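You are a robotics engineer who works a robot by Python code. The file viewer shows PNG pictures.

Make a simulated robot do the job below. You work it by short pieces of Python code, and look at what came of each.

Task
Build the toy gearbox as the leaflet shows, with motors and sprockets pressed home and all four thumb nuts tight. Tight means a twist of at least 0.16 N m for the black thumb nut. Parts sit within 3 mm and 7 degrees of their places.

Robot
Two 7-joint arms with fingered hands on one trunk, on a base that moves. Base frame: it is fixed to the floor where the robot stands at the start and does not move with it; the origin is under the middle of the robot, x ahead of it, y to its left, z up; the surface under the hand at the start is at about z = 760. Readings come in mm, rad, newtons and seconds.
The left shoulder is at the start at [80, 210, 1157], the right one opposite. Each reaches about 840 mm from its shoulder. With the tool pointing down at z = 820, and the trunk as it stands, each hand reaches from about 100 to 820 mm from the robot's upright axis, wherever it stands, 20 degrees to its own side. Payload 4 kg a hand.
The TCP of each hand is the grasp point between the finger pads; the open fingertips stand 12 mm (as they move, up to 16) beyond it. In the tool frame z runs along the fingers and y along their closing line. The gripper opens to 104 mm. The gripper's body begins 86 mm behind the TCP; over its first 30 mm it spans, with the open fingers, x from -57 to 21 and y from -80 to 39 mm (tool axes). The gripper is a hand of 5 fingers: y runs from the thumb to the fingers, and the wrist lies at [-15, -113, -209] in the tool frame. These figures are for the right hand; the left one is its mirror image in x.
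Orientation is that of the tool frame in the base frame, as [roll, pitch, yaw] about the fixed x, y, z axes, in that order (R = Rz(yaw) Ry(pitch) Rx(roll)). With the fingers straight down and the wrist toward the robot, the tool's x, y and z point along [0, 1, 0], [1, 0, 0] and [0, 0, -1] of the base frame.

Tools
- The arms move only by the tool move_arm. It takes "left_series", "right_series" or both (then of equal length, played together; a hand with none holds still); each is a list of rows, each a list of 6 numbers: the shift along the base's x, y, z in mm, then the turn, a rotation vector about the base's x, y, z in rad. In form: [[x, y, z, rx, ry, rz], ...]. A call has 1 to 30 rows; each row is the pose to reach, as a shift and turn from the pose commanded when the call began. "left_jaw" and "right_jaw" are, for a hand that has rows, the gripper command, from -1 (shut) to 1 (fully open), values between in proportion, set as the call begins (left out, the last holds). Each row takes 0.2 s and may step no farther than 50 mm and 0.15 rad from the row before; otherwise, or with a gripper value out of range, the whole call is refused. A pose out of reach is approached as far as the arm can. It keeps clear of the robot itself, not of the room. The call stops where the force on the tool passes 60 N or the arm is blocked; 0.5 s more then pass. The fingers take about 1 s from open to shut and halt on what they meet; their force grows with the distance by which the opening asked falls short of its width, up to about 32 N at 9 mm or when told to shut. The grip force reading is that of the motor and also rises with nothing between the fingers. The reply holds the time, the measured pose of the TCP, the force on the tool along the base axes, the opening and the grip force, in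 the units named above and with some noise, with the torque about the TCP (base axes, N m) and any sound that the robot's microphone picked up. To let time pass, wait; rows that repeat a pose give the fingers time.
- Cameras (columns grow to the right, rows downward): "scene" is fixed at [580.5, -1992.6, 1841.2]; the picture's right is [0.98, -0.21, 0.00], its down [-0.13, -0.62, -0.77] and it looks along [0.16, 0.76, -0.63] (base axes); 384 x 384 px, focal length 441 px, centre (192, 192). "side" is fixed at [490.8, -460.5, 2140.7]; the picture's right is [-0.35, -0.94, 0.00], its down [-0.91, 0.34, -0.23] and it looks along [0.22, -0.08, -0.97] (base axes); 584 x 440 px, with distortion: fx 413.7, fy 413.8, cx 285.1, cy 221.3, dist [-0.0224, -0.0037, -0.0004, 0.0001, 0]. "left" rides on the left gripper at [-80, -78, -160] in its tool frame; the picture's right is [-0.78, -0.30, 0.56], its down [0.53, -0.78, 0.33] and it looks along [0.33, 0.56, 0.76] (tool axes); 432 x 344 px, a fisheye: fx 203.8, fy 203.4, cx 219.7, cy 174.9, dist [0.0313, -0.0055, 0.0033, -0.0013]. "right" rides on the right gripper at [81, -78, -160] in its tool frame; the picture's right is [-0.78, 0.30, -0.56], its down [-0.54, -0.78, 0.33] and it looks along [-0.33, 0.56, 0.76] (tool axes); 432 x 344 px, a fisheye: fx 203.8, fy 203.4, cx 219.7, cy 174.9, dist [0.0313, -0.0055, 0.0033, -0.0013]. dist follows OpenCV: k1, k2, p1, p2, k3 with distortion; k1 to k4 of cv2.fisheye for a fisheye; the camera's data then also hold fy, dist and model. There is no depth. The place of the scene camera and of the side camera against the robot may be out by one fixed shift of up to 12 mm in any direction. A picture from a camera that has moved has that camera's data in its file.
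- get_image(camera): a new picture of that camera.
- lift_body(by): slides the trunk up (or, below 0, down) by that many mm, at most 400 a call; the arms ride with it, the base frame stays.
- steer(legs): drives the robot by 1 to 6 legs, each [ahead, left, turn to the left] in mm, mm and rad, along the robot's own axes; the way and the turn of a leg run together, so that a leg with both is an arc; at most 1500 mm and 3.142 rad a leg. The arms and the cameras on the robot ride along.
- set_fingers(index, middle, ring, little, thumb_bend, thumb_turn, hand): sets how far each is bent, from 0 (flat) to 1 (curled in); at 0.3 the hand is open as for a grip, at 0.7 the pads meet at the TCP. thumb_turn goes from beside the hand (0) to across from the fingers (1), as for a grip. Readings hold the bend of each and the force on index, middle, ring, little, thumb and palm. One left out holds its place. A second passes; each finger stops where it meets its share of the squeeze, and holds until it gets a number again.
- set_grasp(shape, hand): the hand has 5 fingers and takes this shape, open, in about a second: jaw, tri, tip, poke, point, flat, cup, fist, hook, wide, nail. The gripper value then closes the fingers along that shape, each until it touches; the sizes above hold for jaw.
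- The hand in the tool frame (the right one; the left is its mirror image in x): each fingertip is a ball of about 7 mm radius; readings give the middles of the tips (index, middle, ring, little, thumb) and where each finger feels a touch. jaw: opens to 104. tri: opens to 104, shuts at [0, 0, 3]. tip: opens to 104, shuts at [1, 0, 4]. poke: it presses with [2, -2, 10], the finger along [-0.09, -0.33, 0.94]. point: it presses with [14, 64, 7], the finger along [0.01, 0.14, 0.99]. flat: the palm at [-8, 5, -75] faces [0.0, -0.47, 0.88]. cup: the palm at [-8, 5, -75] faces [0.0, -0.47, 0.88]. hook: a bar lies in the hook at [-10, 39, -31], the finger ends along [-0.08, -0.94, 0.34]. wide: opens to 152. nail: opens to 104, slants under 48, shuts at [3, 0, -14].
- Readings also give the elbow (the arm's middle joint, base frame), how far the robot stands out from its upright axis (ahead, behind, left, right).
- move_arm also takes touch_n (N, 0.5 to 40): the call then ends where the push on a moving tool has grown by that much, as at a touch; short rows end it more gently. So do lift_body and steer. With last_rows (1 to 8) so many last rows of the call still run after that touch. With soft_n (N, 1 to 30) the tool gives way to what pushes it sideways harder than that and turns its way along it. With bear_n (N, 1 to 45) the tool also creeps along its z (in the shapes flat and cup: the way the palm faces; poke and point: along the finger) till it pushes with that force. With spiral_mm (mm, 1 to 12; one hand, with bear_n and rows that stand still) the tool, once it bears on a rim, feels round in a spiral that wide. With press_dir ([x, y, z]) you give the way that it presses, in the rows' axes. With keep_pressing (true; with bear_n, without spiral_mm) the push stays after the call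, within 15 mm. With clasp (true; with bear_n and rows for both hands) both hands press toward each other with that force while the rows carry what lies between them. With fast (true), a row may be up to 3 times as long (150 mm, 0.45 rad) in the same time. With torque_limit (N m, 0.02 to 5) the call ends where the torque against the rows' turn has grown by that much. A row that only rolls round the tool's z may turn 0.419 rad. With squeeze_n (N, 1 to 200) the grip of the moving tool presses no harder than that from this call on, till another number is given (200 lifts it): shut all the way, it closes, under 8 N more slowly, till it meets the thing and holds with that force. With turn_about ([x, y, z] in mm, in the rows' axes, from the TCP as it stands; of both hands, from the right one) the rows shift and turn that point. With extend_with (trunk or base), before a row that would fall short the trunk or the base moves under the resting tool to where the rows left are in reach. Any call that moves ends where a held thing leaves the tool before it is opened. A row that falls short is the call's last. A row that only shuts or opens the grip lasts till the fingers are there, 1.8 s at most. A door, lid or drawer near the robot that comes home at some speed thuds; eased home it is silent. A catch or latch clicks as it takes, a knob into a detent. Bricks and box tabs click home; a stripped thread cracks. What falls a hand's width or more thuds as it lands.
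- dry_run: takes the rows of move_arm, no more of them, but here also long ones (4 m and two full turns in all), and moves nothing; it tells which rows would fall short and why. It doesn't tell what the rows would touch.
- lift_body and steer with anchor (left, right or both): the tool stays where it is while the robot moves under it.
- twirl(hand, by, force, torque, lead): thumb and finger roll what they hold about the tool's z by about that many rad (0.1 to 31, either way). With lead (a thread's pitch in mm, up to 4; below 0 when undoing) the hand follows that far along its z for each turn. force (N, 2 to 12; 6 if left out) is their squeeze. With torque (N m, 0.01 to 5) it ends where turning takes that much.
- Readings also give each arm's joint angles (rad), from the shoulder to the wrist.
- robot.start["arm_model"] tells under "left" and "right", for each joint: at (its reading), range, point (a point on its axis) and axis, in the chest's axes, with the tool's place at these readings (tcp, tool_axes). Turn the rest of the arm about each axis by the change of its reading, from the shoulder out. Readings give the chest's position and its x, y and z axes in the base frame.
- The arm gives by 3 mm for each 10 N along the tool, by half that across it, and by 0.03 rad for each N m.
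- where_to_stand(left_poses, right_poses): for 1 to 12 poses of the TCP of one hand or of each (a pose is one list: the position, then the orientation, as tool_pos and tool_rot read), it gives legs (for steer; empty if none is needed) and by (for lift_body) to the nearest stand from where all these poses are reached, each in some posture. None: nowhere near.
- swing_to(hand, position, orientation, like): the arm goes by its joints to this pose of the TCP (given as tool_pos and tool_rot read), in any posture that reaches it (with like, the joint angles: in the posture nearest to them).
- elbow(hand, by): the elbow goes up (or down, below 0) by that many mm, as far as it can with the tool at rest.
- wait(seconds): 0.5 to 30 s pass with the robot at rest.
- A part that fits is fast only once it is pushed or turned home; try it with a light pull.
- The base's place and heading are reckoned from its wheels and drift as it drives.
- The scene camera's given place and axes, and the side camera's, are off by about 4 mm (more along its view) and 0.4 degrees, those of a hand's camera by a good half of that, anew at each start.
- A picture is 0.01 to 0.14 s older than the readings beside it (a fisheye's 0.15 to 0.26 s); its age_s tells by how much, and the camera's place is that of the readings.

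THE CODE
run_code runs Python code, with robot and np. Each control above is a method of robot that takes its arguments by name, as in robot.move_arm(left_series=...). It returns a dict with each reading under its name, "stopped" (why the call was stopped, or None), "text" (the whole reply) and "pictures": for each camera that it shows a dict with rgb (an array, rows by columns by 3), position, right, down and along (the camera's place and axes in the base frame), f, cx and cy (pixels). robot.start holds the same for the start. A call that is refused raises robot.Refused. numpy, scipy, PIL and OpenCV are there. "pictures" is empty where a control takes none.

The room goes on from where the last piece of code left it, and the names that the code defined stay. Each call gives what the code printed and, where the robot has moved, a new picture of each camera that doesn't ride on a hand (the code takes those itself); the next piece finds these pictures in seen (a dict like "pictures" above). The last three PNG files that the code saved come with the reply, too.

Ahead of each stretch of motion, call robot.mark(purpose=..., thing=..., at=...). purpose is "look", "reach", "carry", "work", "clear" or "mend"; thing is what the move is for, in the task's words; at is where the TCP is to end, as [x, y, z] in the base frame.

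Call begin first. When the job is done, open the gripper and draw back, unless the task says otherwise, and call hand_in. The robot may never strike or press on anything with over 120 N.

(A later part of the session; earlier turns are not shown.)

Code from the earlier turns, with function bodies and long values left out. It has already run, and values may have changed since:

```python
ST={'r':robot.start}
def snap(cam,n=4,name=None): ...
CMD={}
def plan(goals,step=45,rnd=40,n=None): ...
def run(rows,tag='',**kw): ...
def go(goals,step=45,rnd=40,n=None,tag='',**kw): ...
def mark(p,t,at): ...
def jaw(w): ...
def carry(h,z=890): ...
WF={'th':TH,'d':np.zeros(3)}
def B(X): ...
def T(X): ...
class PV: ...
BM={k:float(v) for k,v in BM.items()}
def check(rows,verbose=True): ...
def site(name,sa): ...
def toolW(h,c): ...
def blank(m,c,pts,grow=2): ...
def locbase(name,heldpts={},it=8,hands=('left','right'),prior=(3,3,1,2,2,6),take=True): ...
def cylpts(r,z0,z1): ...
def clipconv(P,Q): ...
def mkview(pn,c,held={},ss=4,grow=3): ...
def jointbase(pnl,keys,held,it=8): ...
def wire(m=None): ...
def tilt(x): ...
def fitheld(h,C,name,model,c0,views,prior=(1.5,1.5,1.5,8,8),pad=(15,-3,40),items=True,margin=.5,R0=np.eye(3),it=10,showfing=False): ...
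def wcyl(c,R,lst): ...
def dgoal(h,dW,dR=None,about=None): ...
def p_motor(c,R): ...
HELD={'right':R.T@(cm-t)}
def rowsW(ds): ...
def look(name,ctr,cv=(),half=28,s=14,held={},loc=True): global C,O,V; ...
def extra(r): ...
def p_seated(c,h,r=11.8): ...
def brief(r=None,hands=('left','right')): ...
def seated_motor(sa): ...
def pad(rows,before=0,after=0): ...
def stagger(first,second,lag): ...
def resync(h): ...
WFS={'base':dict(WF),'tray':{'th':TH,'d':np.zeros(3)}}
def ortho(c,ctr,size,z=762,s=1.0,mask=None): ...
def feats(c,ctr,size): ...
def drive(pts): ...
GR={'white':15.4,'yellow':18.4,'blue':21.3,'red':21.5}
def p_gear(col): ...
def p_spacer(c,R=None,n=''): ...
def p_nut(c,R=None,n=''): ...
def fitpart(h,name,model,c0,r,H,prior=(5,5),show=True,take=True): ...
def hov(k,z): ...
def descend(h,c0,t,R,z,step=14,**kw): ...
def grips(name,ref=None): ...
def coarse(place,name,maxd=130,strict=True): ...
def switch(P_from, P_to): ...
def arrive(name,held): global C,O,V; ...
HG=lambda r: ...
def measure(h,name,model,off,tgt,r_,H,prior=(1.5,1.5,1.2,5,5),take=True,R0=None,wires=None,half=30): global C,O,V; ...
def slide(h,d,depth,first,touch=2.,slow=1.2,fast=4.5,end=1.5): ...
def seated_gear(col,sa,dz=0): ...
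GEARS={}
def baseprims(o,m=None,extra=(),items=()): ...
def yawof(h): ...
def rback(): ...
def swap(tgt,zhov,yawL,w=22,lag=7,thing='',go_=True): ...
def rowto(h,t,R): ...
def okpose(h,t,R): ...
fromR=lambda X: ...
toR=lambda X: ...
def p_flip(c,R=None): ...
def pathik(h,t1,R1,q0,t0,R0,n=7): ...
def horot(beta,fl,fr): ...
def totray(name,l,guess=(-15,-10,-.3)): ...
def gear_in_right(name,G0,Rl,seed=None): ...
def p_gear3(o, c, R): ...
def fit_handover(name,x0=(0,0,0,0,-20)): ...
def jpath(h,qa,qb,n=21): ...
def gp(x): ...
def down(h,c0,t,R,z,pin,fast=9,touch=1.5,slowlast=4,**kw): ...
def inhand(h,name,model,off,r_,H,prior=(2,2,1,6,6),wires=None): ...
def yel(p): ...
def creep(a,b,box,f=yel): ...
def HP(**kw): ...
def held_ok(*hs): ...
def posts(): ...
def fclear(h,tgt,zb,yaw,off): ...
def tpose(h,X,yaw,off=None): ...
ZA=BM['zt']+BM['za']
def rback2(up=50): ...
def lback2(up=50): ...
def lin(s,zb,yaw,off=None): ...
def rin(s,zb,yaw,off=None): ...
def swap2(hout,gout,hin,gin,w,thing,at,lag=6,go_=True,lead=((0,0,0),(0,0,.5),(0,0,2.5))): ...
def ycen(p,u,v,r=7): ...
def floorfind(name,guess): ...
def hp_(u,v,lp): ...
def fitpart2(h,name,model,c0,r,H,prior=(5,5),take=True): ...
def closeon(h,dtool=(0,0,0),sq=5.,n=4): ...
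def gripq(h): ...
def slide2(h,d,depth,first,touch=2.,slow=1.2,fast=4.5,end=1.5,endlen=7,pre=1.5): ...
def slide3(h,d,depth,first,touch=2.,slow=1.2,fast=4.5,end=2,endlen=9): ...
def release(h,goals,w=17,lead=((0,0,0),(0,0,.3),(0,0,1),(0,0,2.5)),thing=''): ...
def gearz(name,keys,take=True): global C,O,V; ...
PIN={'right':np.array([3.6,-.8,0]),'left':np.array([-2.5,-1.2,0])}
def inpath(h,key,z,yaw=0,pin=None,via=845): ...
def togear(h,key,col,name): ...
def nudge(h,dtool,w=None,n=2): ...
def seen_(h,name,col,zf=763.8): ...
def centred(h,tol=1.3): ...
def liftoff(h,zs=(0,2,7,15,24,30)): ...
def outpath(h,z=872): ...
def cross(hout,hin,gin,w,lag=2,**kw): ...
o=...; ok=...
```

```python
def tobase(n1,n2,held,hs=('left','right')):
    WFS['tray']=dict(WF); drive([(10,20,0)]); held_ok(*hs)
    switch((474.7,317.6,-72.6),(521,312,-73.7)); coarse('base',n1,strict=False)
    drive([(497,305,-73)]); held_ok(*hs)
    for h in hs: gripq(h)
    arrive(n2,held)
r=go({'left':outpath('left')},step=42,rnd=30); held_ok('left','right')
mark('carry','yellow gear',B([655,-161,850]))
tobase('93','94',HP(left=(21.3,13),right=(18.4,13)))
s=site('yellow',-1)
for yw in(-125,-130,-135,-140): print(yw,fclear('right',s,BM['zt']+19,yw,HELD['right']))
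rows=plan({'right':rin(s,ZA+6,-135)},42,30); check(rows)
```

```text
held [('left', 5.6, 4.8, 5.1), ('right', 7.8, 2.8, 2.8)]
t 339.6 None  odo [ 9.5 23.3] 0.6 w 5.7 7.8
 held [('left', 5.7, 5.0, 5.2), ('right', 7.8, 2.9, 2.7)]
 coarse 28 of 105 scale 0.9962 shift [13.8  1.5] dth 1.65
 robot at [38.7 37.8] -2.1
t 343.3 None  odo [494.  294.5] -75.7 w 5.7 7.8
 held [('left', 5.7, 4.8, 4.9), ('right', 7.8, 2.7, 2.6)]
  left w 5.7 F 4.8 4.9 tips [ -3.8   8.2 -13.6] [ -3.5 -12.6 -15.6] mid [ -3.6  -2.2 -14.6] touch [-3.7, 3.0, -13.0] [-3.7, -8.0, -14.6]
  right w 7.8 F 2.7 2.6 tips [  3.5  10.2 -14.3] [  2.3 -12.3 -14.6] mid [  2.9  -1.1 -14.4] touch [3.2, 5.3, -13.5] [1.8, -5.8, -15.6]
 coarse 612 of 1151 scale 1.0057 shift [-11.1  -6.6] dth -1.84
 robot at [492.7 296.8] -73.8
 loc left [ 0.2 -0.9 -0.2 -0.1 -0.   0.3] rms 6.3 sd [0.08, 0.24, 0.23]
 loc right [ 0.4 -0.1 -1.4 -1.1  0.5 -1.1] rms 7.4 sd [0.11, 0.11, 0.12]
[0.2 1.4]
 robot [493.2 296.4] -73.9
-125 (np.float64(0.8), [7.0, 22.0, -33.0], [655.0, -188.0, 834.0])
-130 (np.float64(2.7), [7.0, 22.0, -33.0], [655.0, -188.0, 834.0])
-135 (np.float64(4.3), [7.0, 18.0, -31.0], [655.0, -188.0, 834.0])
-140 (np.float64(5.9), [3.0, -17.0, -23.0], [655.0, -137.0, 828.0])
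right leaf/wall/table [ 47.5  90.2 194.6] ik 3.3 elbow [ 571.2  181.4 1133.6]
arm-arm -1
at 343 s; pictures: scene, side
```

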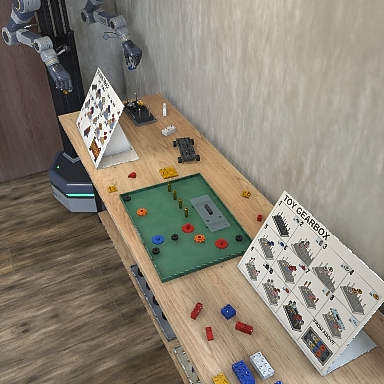

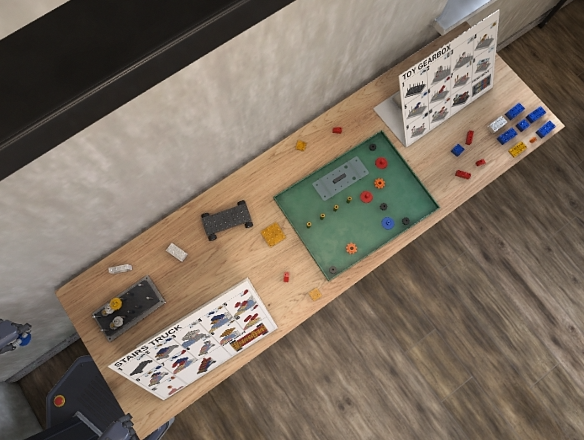

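```python
def reach_ok(rows):
    x=robot.dry_run(**{h+'_series':np.asarray(v).tolist() for h,v in rows.items()})['text']; ok='fall short' not in x
    if not ok: print(x)
    return ok
def meas(h,name,col,s,H=12.6):
    cm,Rm=measure(h,name,p_gear(col),HELD[h],s+[0,0,BM['za']],GR[col],H,prior=(1,1,.6,2.5,2.5),wires=[(GR[col],0),(GR[col],4),(1.9,H)],half=38)
    return cm,Rm,(s+[0,0,BM['za']])-cm
assert reach_ok(rows)
mark('carry','yellow gear',tpose('right',[s[0],s[1],BM['zt']+19],-135)[0])
r=run(rows); brief(); held_ok('left','right')
cm,Rm,d=meas('right','95','yellow',s)
```

```text
t 348.9 stopped   
  left T [763.5  82.5 888.4] rot [-3.137, 0.001, 0.648] F [0.3, 0.4, 0.0] M [-0.02, -0.01, 0.0] w 5.7 ff [4.8, 0.0, 0.0, 0.1, 4.8, 0.0] elb [ 684.8  491.9 1072.7]
  right T [ 652.6 -160.6  836.6] rot [3.141, -0.002, -0.414] F [-0.4, 0.2, 0.1] M [0.02, -0.03, 0.0] w 6.6 ff [2.7, 0.0, 0.0, 0.1, 2.8, 0.0] elb [ 474.8  105.6 1039.2]
 held [('left', 5.7, 4.8, 4.8), ('right', 6.6, 2.7, 2.8)]
 loc left [-1.1  0.5 -0.2 -0.2 -1.2  0.1] rms 5.6 sd [0.1, 0.33, 0.35]
 loc right [-0.7  1.8 -1.7 -3.9  0.4  3.4] rms 7.4 sd [0.04, 0.04, 0.09]
 off target [0.  0.9 4.3] axis tilt deg [-2.3 -0.1] in tool [ 3.2 -1.9 -3. ] rms [6.1 7.2] sd [0.26, 0.22, 0.33]
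at 349 s; pictures: scene, side, fit.png
```

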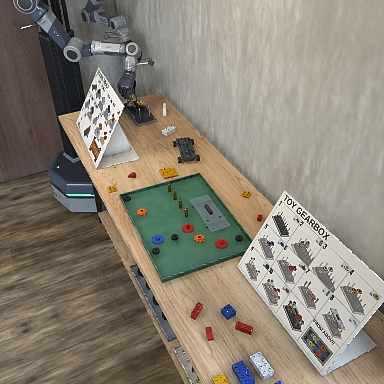

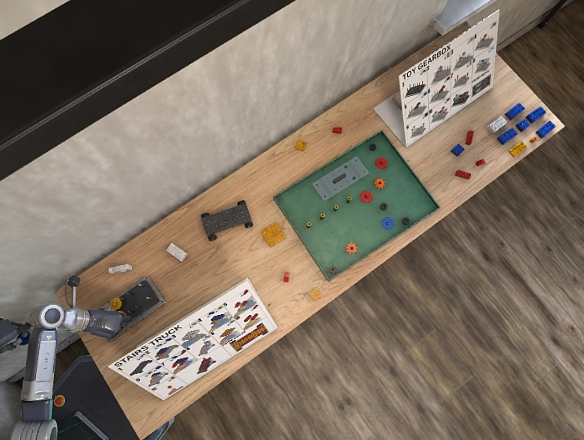

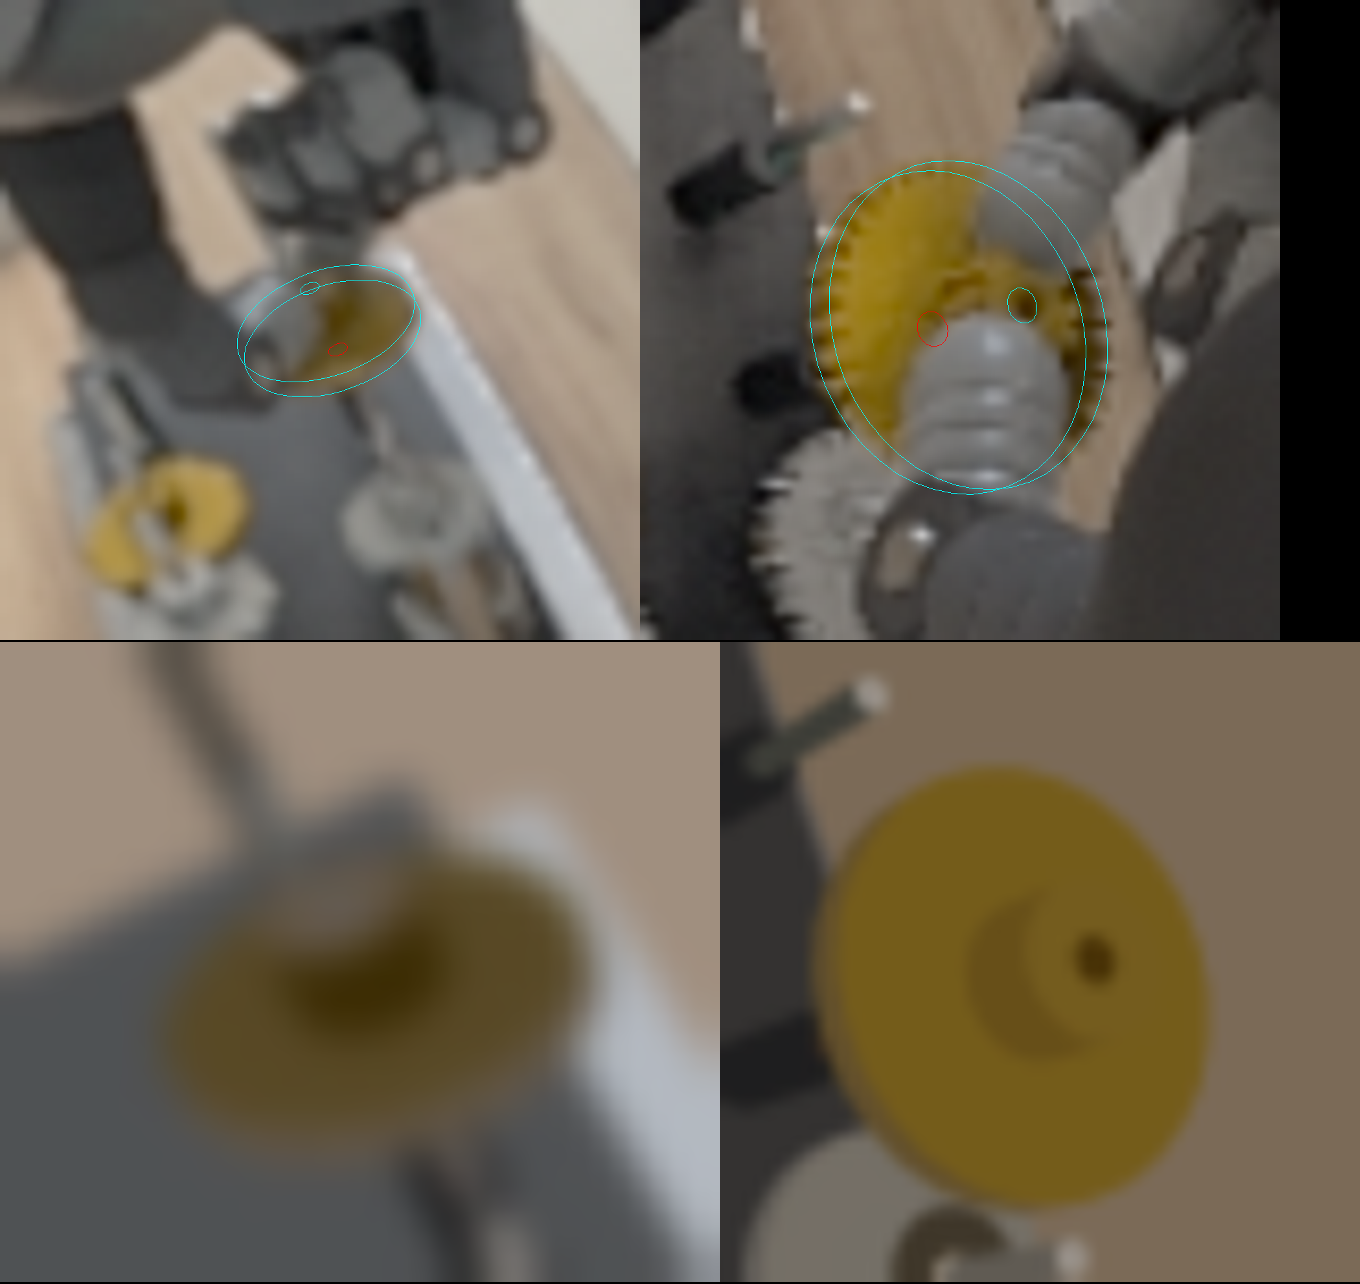

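```python
w=slide2('right',d[:2],31.8,4.3,endlen=9,end=2,touch=1.8)
```

```text
t 351.0 stopped stopped in row 8 (right hand): the force on the tool changed by as muc  
  right T [ 652.6 -162.1  830.2] rot [3.141, -0.002, -0.414] F [1.3, -0.6, 0.8] M [-0.01, -0.03, 0.01] w 6.7 ff [2.3, 0.1, 0.0, 0.0, 2.6, 0.1] elb [ 478.   108.1 1037.3]
  went 6.4 past tip 2.1
  right w 6.7 F 2.3 2.6 tips [  2.7   9.9 -13.1] [  2.3 -12.3 -14.6] mid [  2.5  -1.2 -13.8] touch [1.9, 4.1, -14.1] [1.9, -6.3, -14.7]
at 351 s; pictures: scene, side
```

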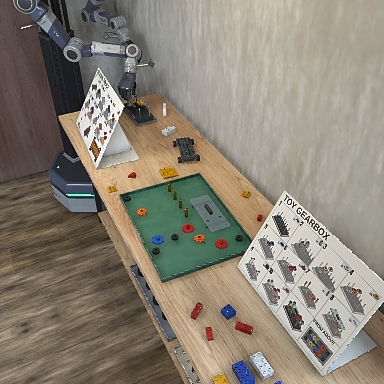

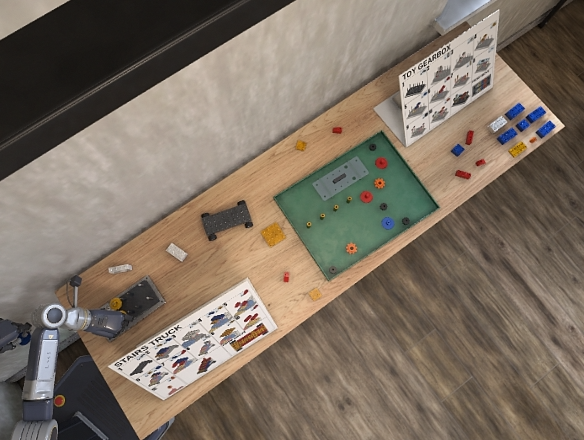

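```python
cm,Rm,d=meas('right','96','yellow',s)
```

```text
loc left [-0.7 -0.6 -1.1 -0.1  0.3 -1.4] rms 5.6 sd [0.1, 0.3, 0.32]
 loc right [-1.8  1.4 -1.5 -1.8  2.3  0.9] rms 7.5 sd [0.04, 0.04, 0.08]
 off target [-0.  -0.5 -2.2] axis tilt deg [-2.7 -0.2] in tool [ 3.2 -2.4 -3. ] rms [6.6 7.2] sd [0.27, 0.22, 0.35]
at 351 s; pictures: fit.png
```

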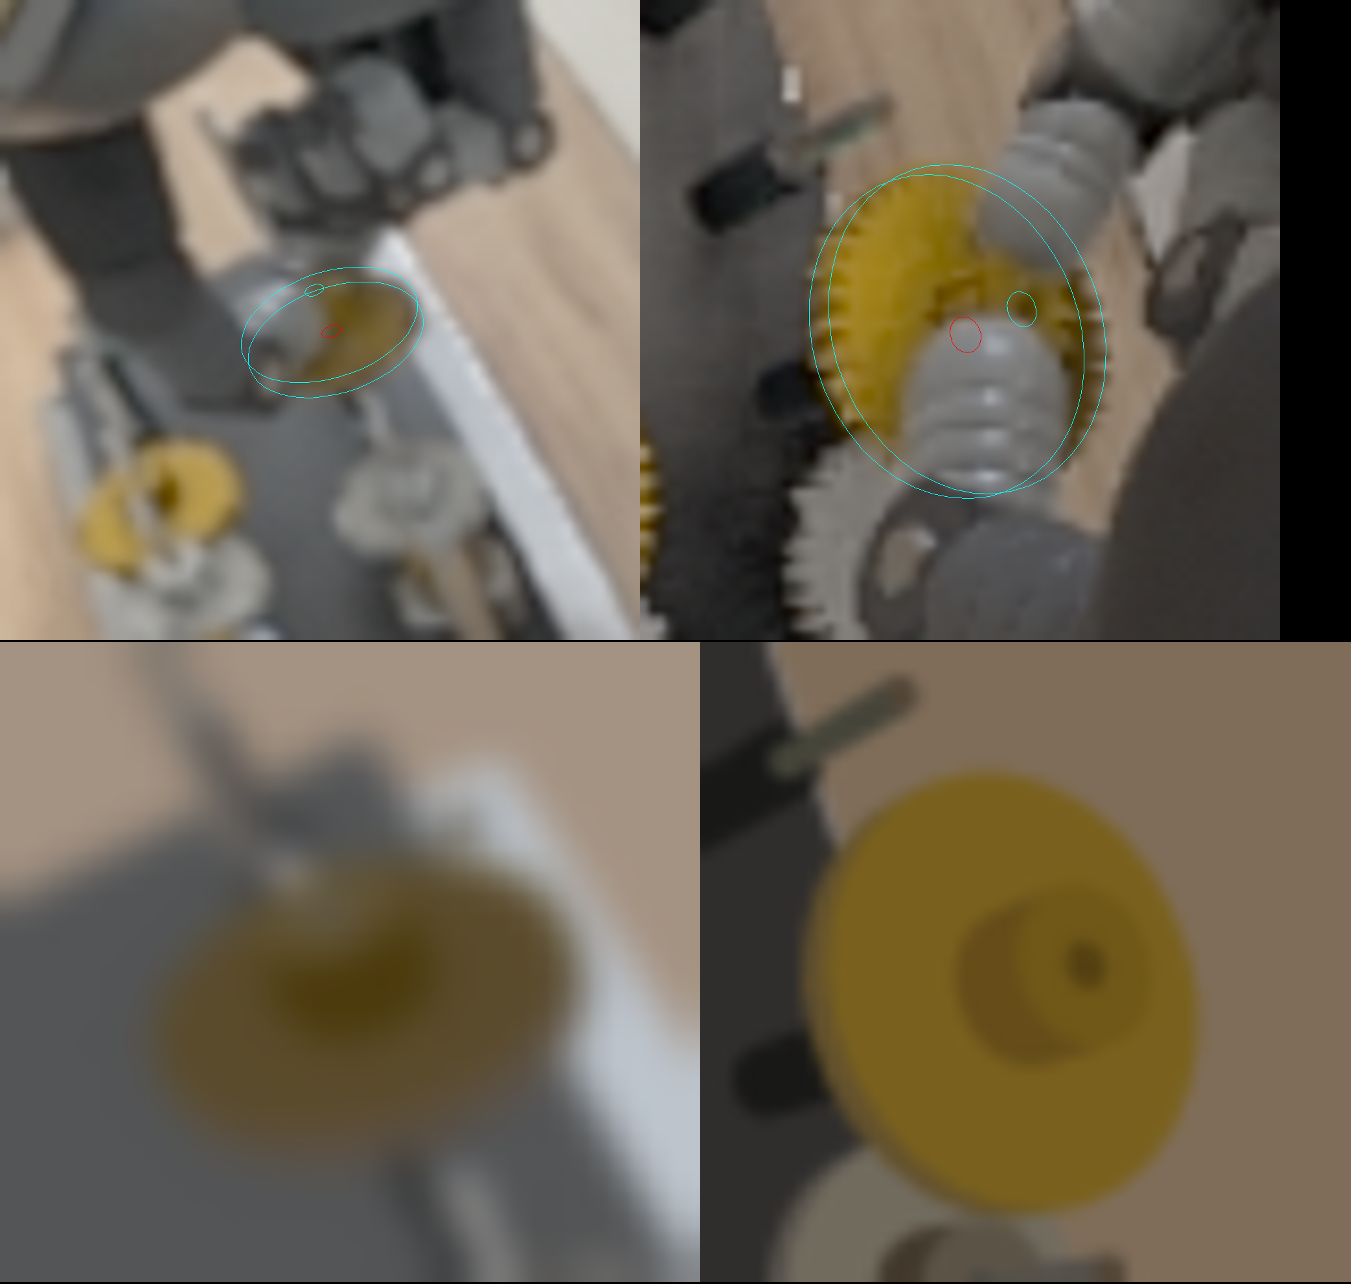

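```python
def cont(h,depth,d=(0,0),touch=3.,fast=4.,end=2.,endlen=9):
    z0=T(ST['r'][h+'_tool_pos'])[2]; zs=[]; z=0
    while z<depth-1e-6: z=min(depth,z+(2 if z<1 else end if z>depth-endlen else fast)); zs.append(z)
    r=run({h:rowsW([[d[0],d[1],-z] for z in zs])},touch_n=touch); brief(hands=(h,)); w=z0-T(r[h+'_tool_pos'])[2]; print('  went',round(w,1)); gripq(h); return w
w=cont('right',25.3); print('bottom',45.1-2.2-w)
```

```text
t 353.3 stopped   
  right T [ 652.8 -161.6  805.1] rot [3.141, -0.002, -0.414] F [1.0, 0.6, 2.2] M [-0.04, 0.08, -0.02] w 6.8 ff [3.8, 0.0, 0.0, 0.0, 5.1, 0.1] elb [ 479.1  104.4 1036.4]
  went 25.1
  right w 6.8 F 3.8 5.1 tips [  4.6   8.5 -13.5] [  3.1 -13.4 -15. ] mid [  3.8  -2.5 -14.2] touch [2.7, 3.1, -12.0] [1.2, -7.0, -14.1]
bottom 17.799999999999976
at 353 s; pictures: scene, side
```

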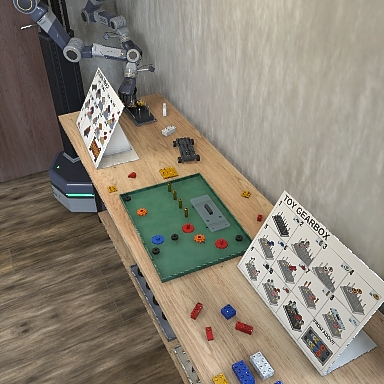

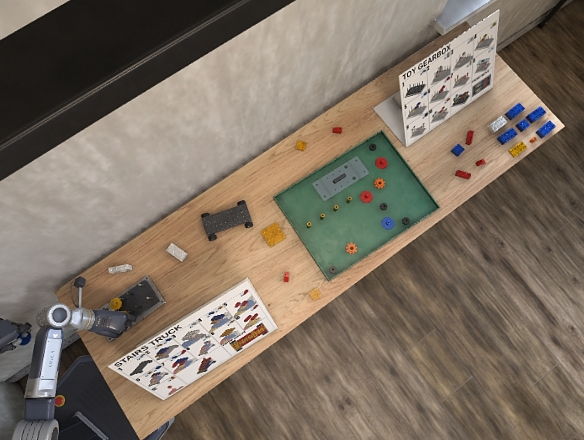

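```python
GEARS['yellow',-1]=1.
s=site('blue',1)
for yw in(-60,-50,-45,-40,-35): print(yw,fclear('left',s,BM['zt']+24.7,yw,HELD['left']))
LEAD=((0,0,0),(0,0,.3),(0,0,1),(0,0,2.5))
r=swap2('right',rback2(),'left',lin(s,ZA+6,-42),18,'blue gear',tpose('left',[s[0],s[1],BM['zt']+24.7],-42)[0],lead=LEAD); held_ok('left')
cm,Rm,d=meas('left','97','blue',s)
```

```text
-60 (np.float64(2.0), [-7.0, 16.0, -30.0], [705.0, -214.0, 834.0])
-50 (np.float64(4.8), [-7.0, 16.0, -30.0], [705.0, -214.0, 834.0])
-45 (np.float64(6.3), [-7.0, 16.0, -30.0], [705.0, -214.0, 834.0])
-40 (np.float64(7.6), [-7.0, 12.0, -29.0], [705.0, -214.0, 834.0])
-35 (np.float64(8.9), [-7.0, 12.0, -29.0], [705.0, -214.0, 834.0])
lag 13 23
left leaf/wall/table [ 50.1  53.2 167.3] ik 0.0 elbow [727.2 182.5 999. ]
right leaf/wall/table [ 48.1  90.1 167.8] ik 0.0 elbow [  61.   201.7 1126.3]
arm-arm 22
t 359.7 stopped   
  left T [ 711.4 -187.   838.5] rot [3.14, -0.003, 1.201] F [0.6, 0.0, 0.0] M [0.06, 0.0, 0.01] w 5.9 ff [4.7, 0.0, 0.0, 0.0, 4.6, 0.1] elb [735.6 182.9 998.2]
  right T [377.4 -26.9 889.3] rot [-3.137, 0.003, 0.64] F [0.5, -0.2, 0.0] M [0.01, 0.0, 0.0] w 18.5 ff [0.0, 0.0, 0.1, 0.0, 0.0, 0.0] elb [  56.9  198.1 1128.2]
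 held [('left', 5.9, 4.7, 4.6)]
 loc left [-1.2  1.1  0.   0.2 -6.2  2. ] rms 5.4 sd [0.06, 0.06, 0.13]
 loc right [ 0.1  0.3 -0.4 -2.3 -0.6 -1.1] rms 7.2 sd [0.11, 0.1, 0.12]
 off target [0.6 1.3 7.3] axis tilt deg [ 1.5 -1. ] in tool [-3.  -2.6 -2.6] rms [ 5.6 10. ] sd [0.24, 0.15, 0.25]
at 360 s; pictures: scene, side, fit.png
```

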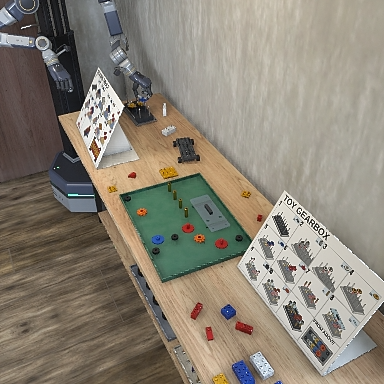

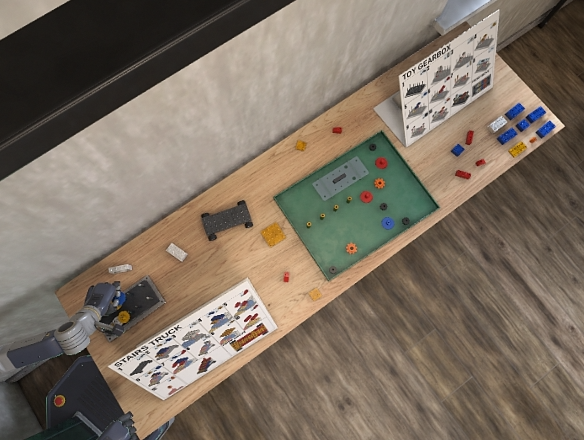

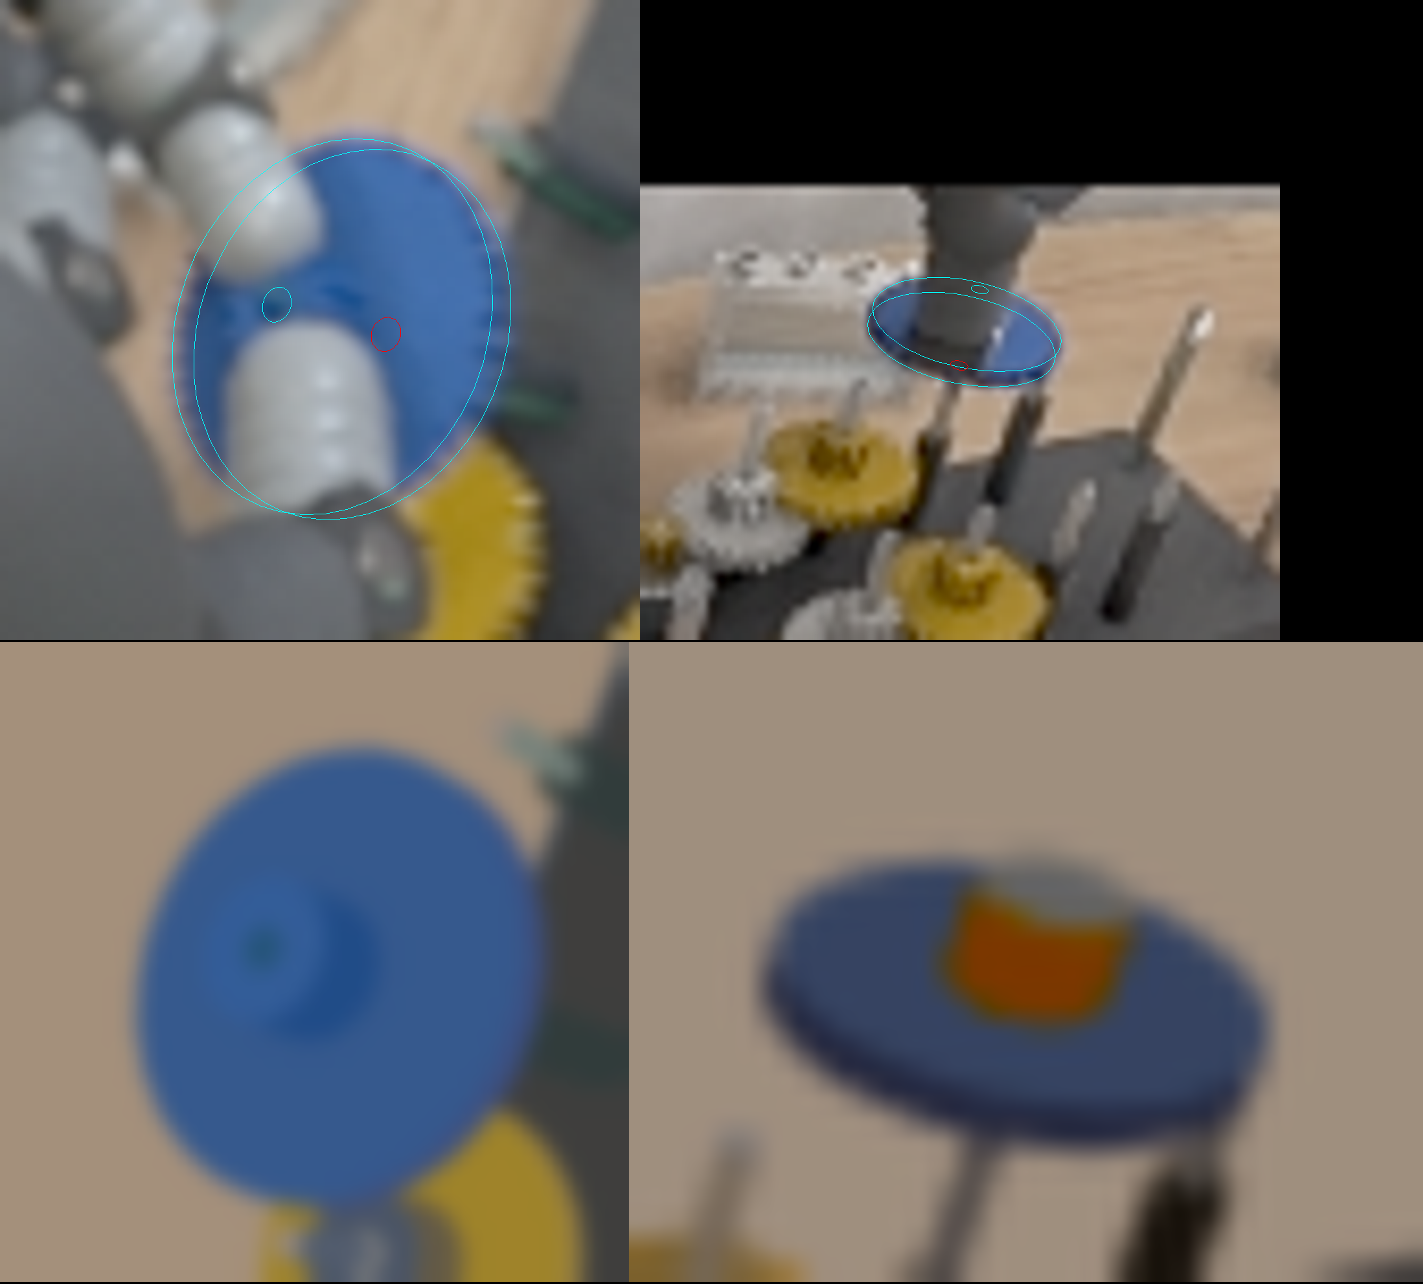

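```python
def slide4(h,d,first,past,touch=2.4,slow=1.2,fast=4.,end=2,endlen=9):
    z0=T(ST['r'][h+'_tool_pos'])[2]; depth=first+past; zs=[max(.5,first-4),max(1,first-2)]; z=zs[-1]
    while z<depth-1e-6:
        z=min(depth,z+(slow if z<first+2.5 else end if z>depth-endlen else fast)); zs.append(z)
    r=run({h:rowsW([[d[0],d[1],-z] for z in zs])},touch_n=touch); brief(hands=(h,)); w=z0-T(r[h+'_tool_pos'])[2]; print('  went',round(w,1),'past tip',round(w-first,1),'of',past); gripq(h); return w-first
w=slide4('left',d[:2],7.3,21.7)
```

```text
t 362.0 stopped stopped in row 9 (left hand): the force on the tool changed by as much  
  left T [ 710.6 -189.5  825.1] rot [3.14, -0.003, 1.201] F [-1.1, 0.4, -0.9] M [0.01, -0.03, -0.02] w 6.0 ff [4.2, 0.0, 0.0, 0.1, 5.2, 0.0] elb [735.  183.4 999.6]
  went 13.4 past tip 6.1 of 21.7
  left w 6.0 F 4.2 5.2 tips [ -3.8   8.2 -13.6] [ -3.5 -12.6 -15.6] mid [ -3.6  -2.2 -14.6] touch [-3.2, 3.5, -14.6] [-3.1, -7.0, -15.6]
at 362 s; pictures: scene, side
```

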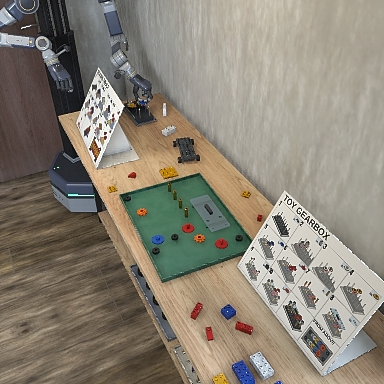

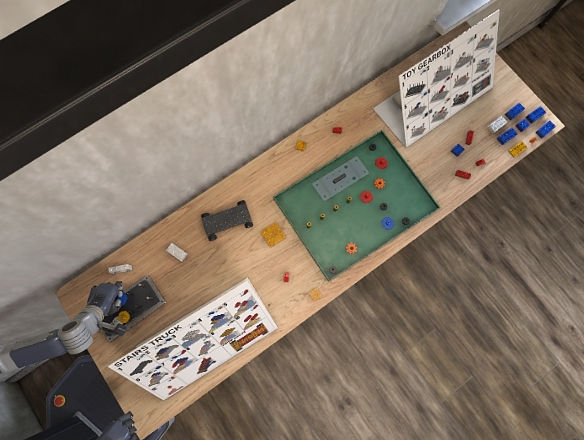

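```python
w=cont('left',15.6,touch=3.5); print('bottom',45.1-6.1-w)
```

```text
t 363.9 stopped stopped in row 6 (left hand): the force on the tool changed by as much  
  left T [ 710.1 -188.4  811.3] rot [3.14, -0.003, 1.201] F [-1.1, 0.0, 0.5] M [-0.02, -0.05, 0.02] w 5.9 ff [4.3, 0.1, 0.1, 0.0, 5.8, 0.0] elb [734.9 184.7 997.2]
  went 13.8
  left w 5.9 F 4.3 5.8 tips [ -3.8   8.2 -13.6] [ -3.5 -12.6 -15.6] mid [ -3.6  -2.2 -14.6] touch [-3.3, 2.8, -11.3] [-2.9, -8.8, -15.2]
bottom 25.199999999999932
at 364 s; pictures: scene, side
```

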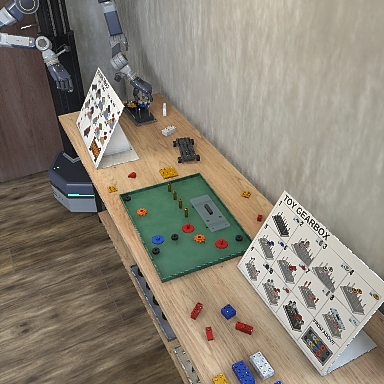

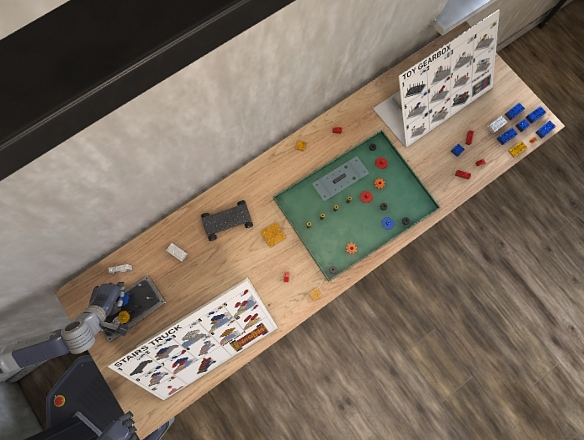

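```python
GEARS['blue',1]=1.
r=release('left',lback2(),20,thing='blue gear')
gearz('98',[('yellow',-1),('yellow',1),('blue',1)])
```

```text
left leaf/wall/table [ 49.1  51.9 169.1] ik 0.0 elbow [ 679.1  487.7 1069.6]
arm-arm 159
t 368.6 stopped   
  left T [764.2  84.2 889.5] rot [-3.138, 0.0, 0.651] F [-0.3, 0.0, 0.0] M [0.04, 0.01, 0.03] w 20.1 ff [0.0, 0.0, 0.1, 0.0, 0.1, 0.1] elb [ 662.   488.  1070.7]
 loc left [-1.8 -0.   0.5  0.8  0.2 -0.8] rms 6.6 sd [0.08, 0.22, 0.22]
 loc right [ 0.4  0.9 -1.7 -4.  -0.7 -4.1] rms 7.7 sd [0.1, 0.1, 0.12]
   ('yellow', -1) dz 1.3 sd [0.2]
   ('yellow', 1) dz 1.0 sd [0.3]
   ('blue', 1) dz 1.3 sd [0.2]
at 369 s; pictures: scene, side, fit.png
```

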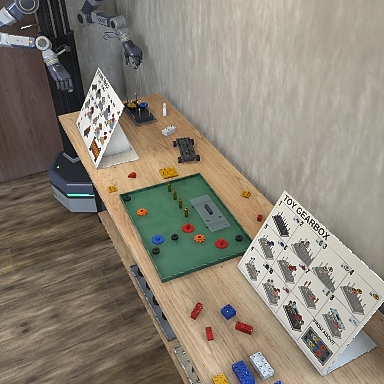

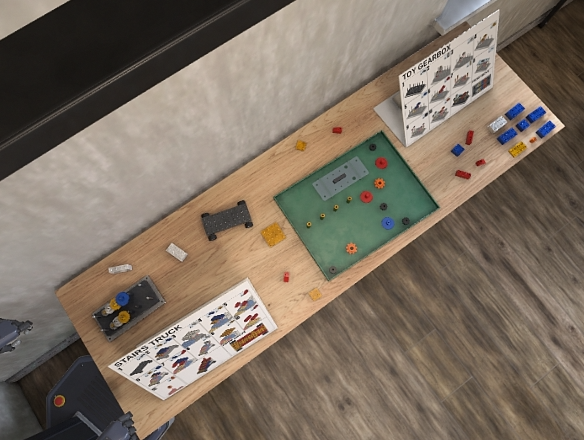

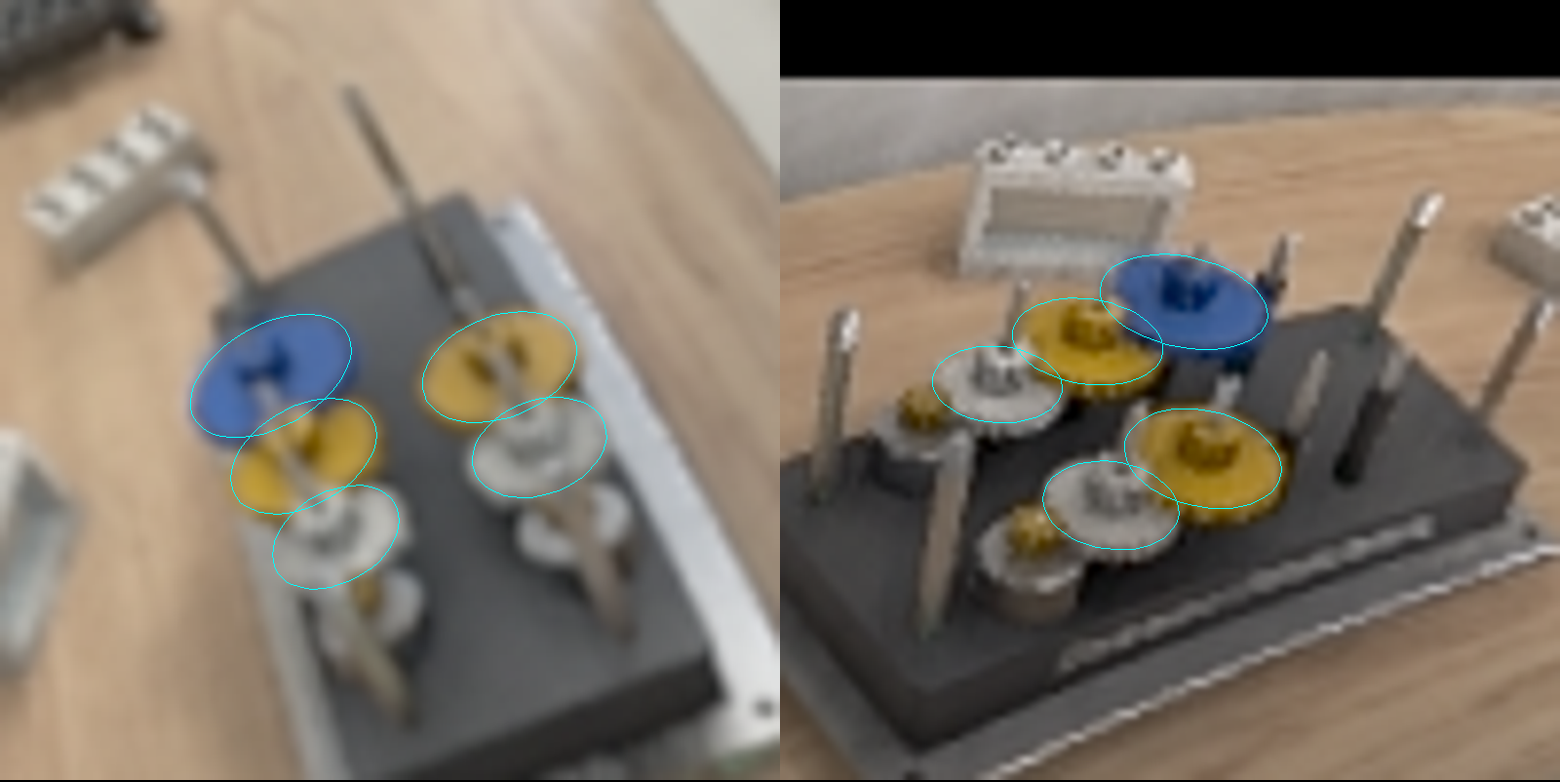

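```python
def backtotray(n1,n2,l):
    WFS['base']=dict(WF); drive([(20,20,0)]); assert not ST['r']['stopped']; coarse('base',n1,strict=False)
    totray(n2,l,guess=(-8,-16,.3)); assert not ST['r']['stopped']
mark('reach','blue gear',B([409,-1038,780]))
backtotray('99','100',-1060)
mark('reach','blue gear',hov('blu2',761))
PIN['right']=np.array([3.1,-1.2,0])
rows=plan({'right':inpath('right','blu2',781)},42,30); check(rows); assert reach_ok(rows); r=run(rows); brief(hands=('right',))
o=togear('right','blu2','blue','101')
```

```text
t 372.3 None  odo [14.5 11.7] 3.0 w 20.1 18.5
 coarse 19 of 80 scale 0.9901 shift [-1.6 20.5] dth 2.73
 robot at [18.9 15.5] 0.2
t 377.9 None  odo [   21.6 -1062.7] 1.1 w 20.1 18.5
 coarse 76 of 305 scale 1.0014 shift [-21.5 -19.4] dth -1.34
 robot at [   36.4 -1070.9] 2.7
 tray-base [14.7 -8.2] 1.64
right leaf/wall/table [403.1 403.9 169.3] ik 0.0 elbow [  114.3 -1295.5   984.3]
arm-arm 58
t 380.9 stopped   
  right T [  411.2 -1042.5   781.3] rot [-3.14, 0.006, 1.961] F [0.7, -0.5, 0.4] M [0.0, -0.04, 0.01] w 18.5 ff [0.1, 0.1, 0.0, 0.0, 0.0, 0.0] elb [  112.3 -1297.6   982.8]
 part right [  410.9 -1038.9   763.6] in tool [ 3.7  0.3 17.3] tool z 780.9 rms 4.0
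t 383.2 stopped stopped in row 7 (right hand): the force on the tool changed by as muc  
  right T [  412.6 -1041.8   760.9] rot [-3.14, 0.005, 1.961] F [0.1, -1.0, 2.3] M [0.04, -0.01, -0.01] w 17.8 ff [2.1, 0.0, 0.1, 0.1, 0.0, 0.0] elb [  114.7 -1295.6   982.9]
  tips [3.0, 15.8, -13.4] [2.3, -17.1, -14.6] [[6.1, 13.8, -7.0], None, None, None, None]
 in hand right [ 3.9 -2.1 -2.6] tilt deg [-0.  -0.1] rms 4.3 [0.2 0.2 0.1 0.5 0.5]
at 383 s; pictures: scene, side, fit.png
```

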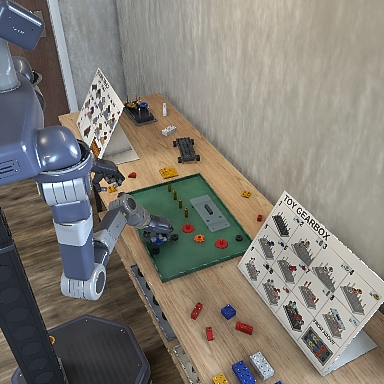

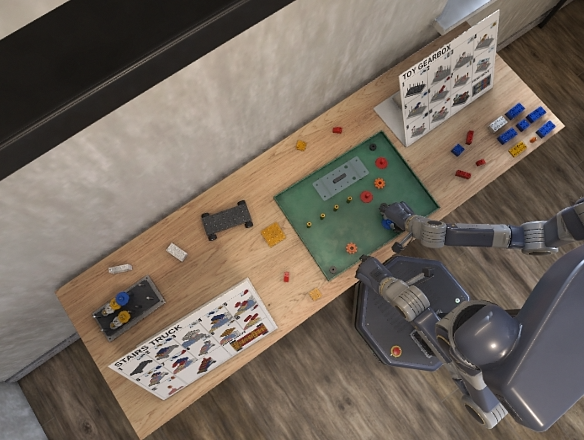

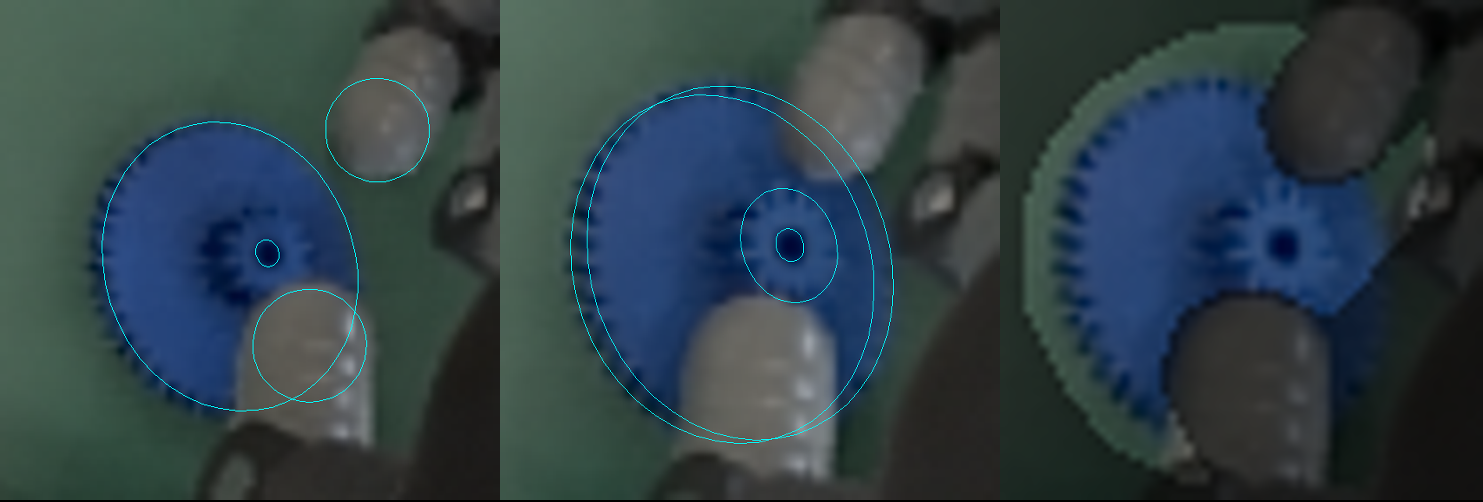

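```python
r=nudge('right',(1.0,0,-.5)); o=seen_('right','102','blue')
```

```text
t 384.0 stopped   
  right T [  412.2 -1040.3   761.4] rot [-3.14, 0.006, 1.961] F [0.0, 1.2, 1.9] M [0.02, -0.02, 0.01] w 18.1 ff [1.7, 0.0, 0.0, 0.0, 0.1, 0.0] elb [  117.6 -1292.3   982.2]
 in hand right [ 3.9 -1.4 -2.5] tilt deg [-0.  -0.1] rms 4.2 [0.2 0.2 0.1 0.5 0.5]
at 384 s; pictures: scene, side, fit.png
```

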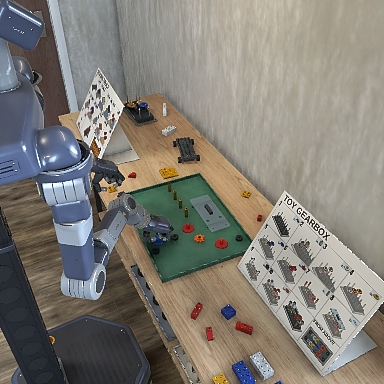

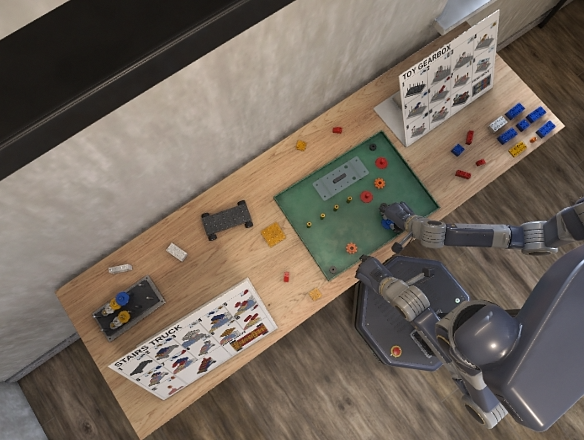

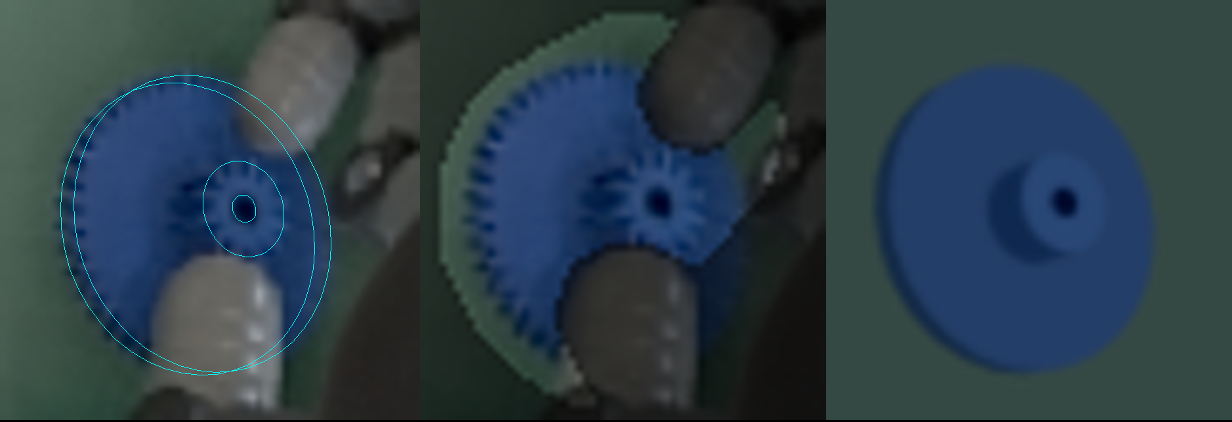

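```python
d=CMD['right'][1]@np.array([.7,0,-1.1]); r=run({'right':[np.r_[0,0,1.1,0,0,0],np.r_[d,0,0,0],np.r_[d,0,0,0]]}); brief(hands=('right',)); o=seen_('right','103','blue')
```

```text
t 385.4 stopped   
  right T [  411.9 -1040.2   763.6] rot [-3.138, 0.006, 1.961] F [0.5, 0.3, 0.4] M [0.03, 0.04, -0.01] w 18.6 ff [0.1, 0.1, 0.0, 0.1, 0.0, 0.0] elb [  115.2 -1292.4   982.9]
 in hand right [ 3.2 -1.  -1.3] tilt deg [-0.  -0.1] rms 4.3 [0.2 0.2 0.1 0.5 0.5]
at 385 s; pictures: scene, side, fit.png
```

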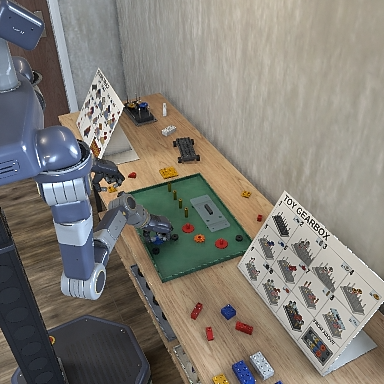

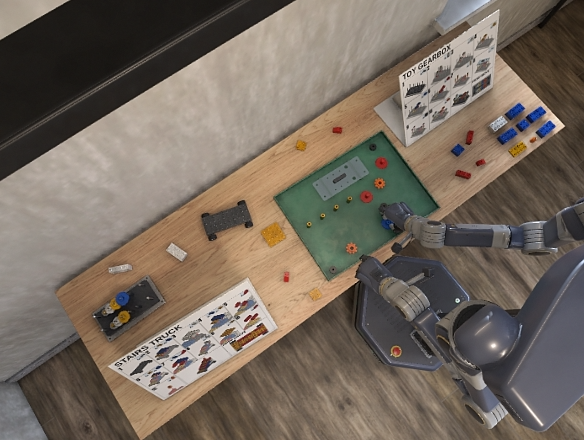

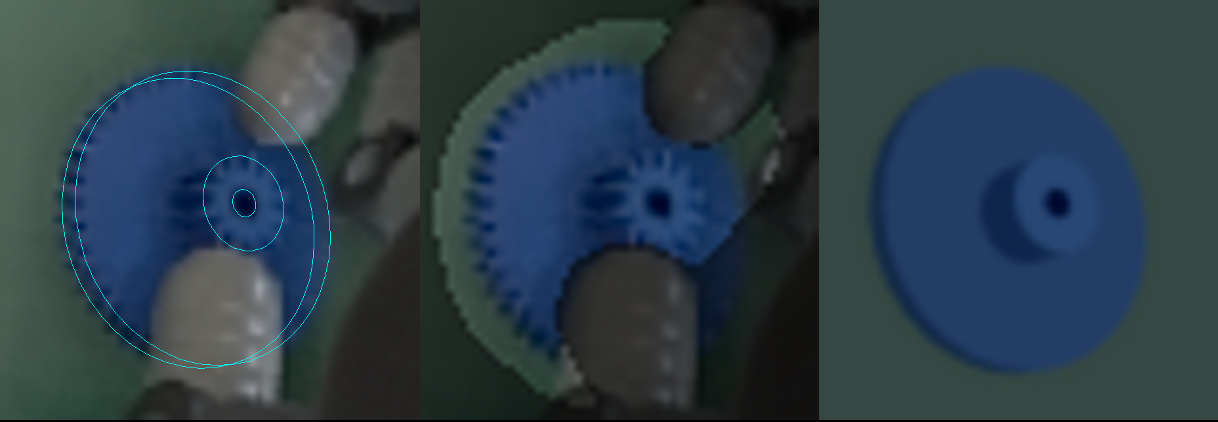

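```python
r=nudge('right',(0,0,1.0)); o=seen_('right','104','blue')
if abs(o[0]-3.2)<.8:
    r=closeon('right',sq=5.5,n=3); gripq('right'); o=seen_('right','105','blue'); centred('right')
```

```text
t 385.9 stopped   
  right T [  412.  -1040.2   763.6] rot [-3.138, 0.006, 1.961] F [0.4, -0.5, -0.8] M [-0.01, -0.03, -0.01] w 18.8 ff [0.0, 0.0, 0.0, 0.0, 0.1, 0.0] elb [  115.2 -1292.4   982.9]
 in hand right [ 3.1 -0.7 -1.3] tilt deg [-0.  -0.1] rms 4.2 [0.2 0.2 0.1 0.5 0.5]
t 387.2 stopped   
  right T [  412.  -1040.2   763.6] rot [-3.138, 0.006, 1.961] F [-0.7, -0.2, 1.3] M [0.02, 0.0, 0.01] w 5.5 ff [5.3, 0.0, 0.1, 0.1, 5.3, 0.0] elb [  115.2 -1292.4   982.9]
  right w 5.5 F 5.3 5.3 tips [  4.3   8.1 -13.3] [  1.7 -13.  -14.5] mid [  3.   -2.5 -13.9] touch [5.7, 3.2, -13.5] [4.2, -8.8, -15.4]
 in hand right [ 4.2 -2.7 -1.3] tilt deg [-0.  -0.1] rms 4.3 [0.2 0.2 0.1 0.5 0.5]
  touch offset 1.95
at 387 s; pictures: scene, side, fit.png
```

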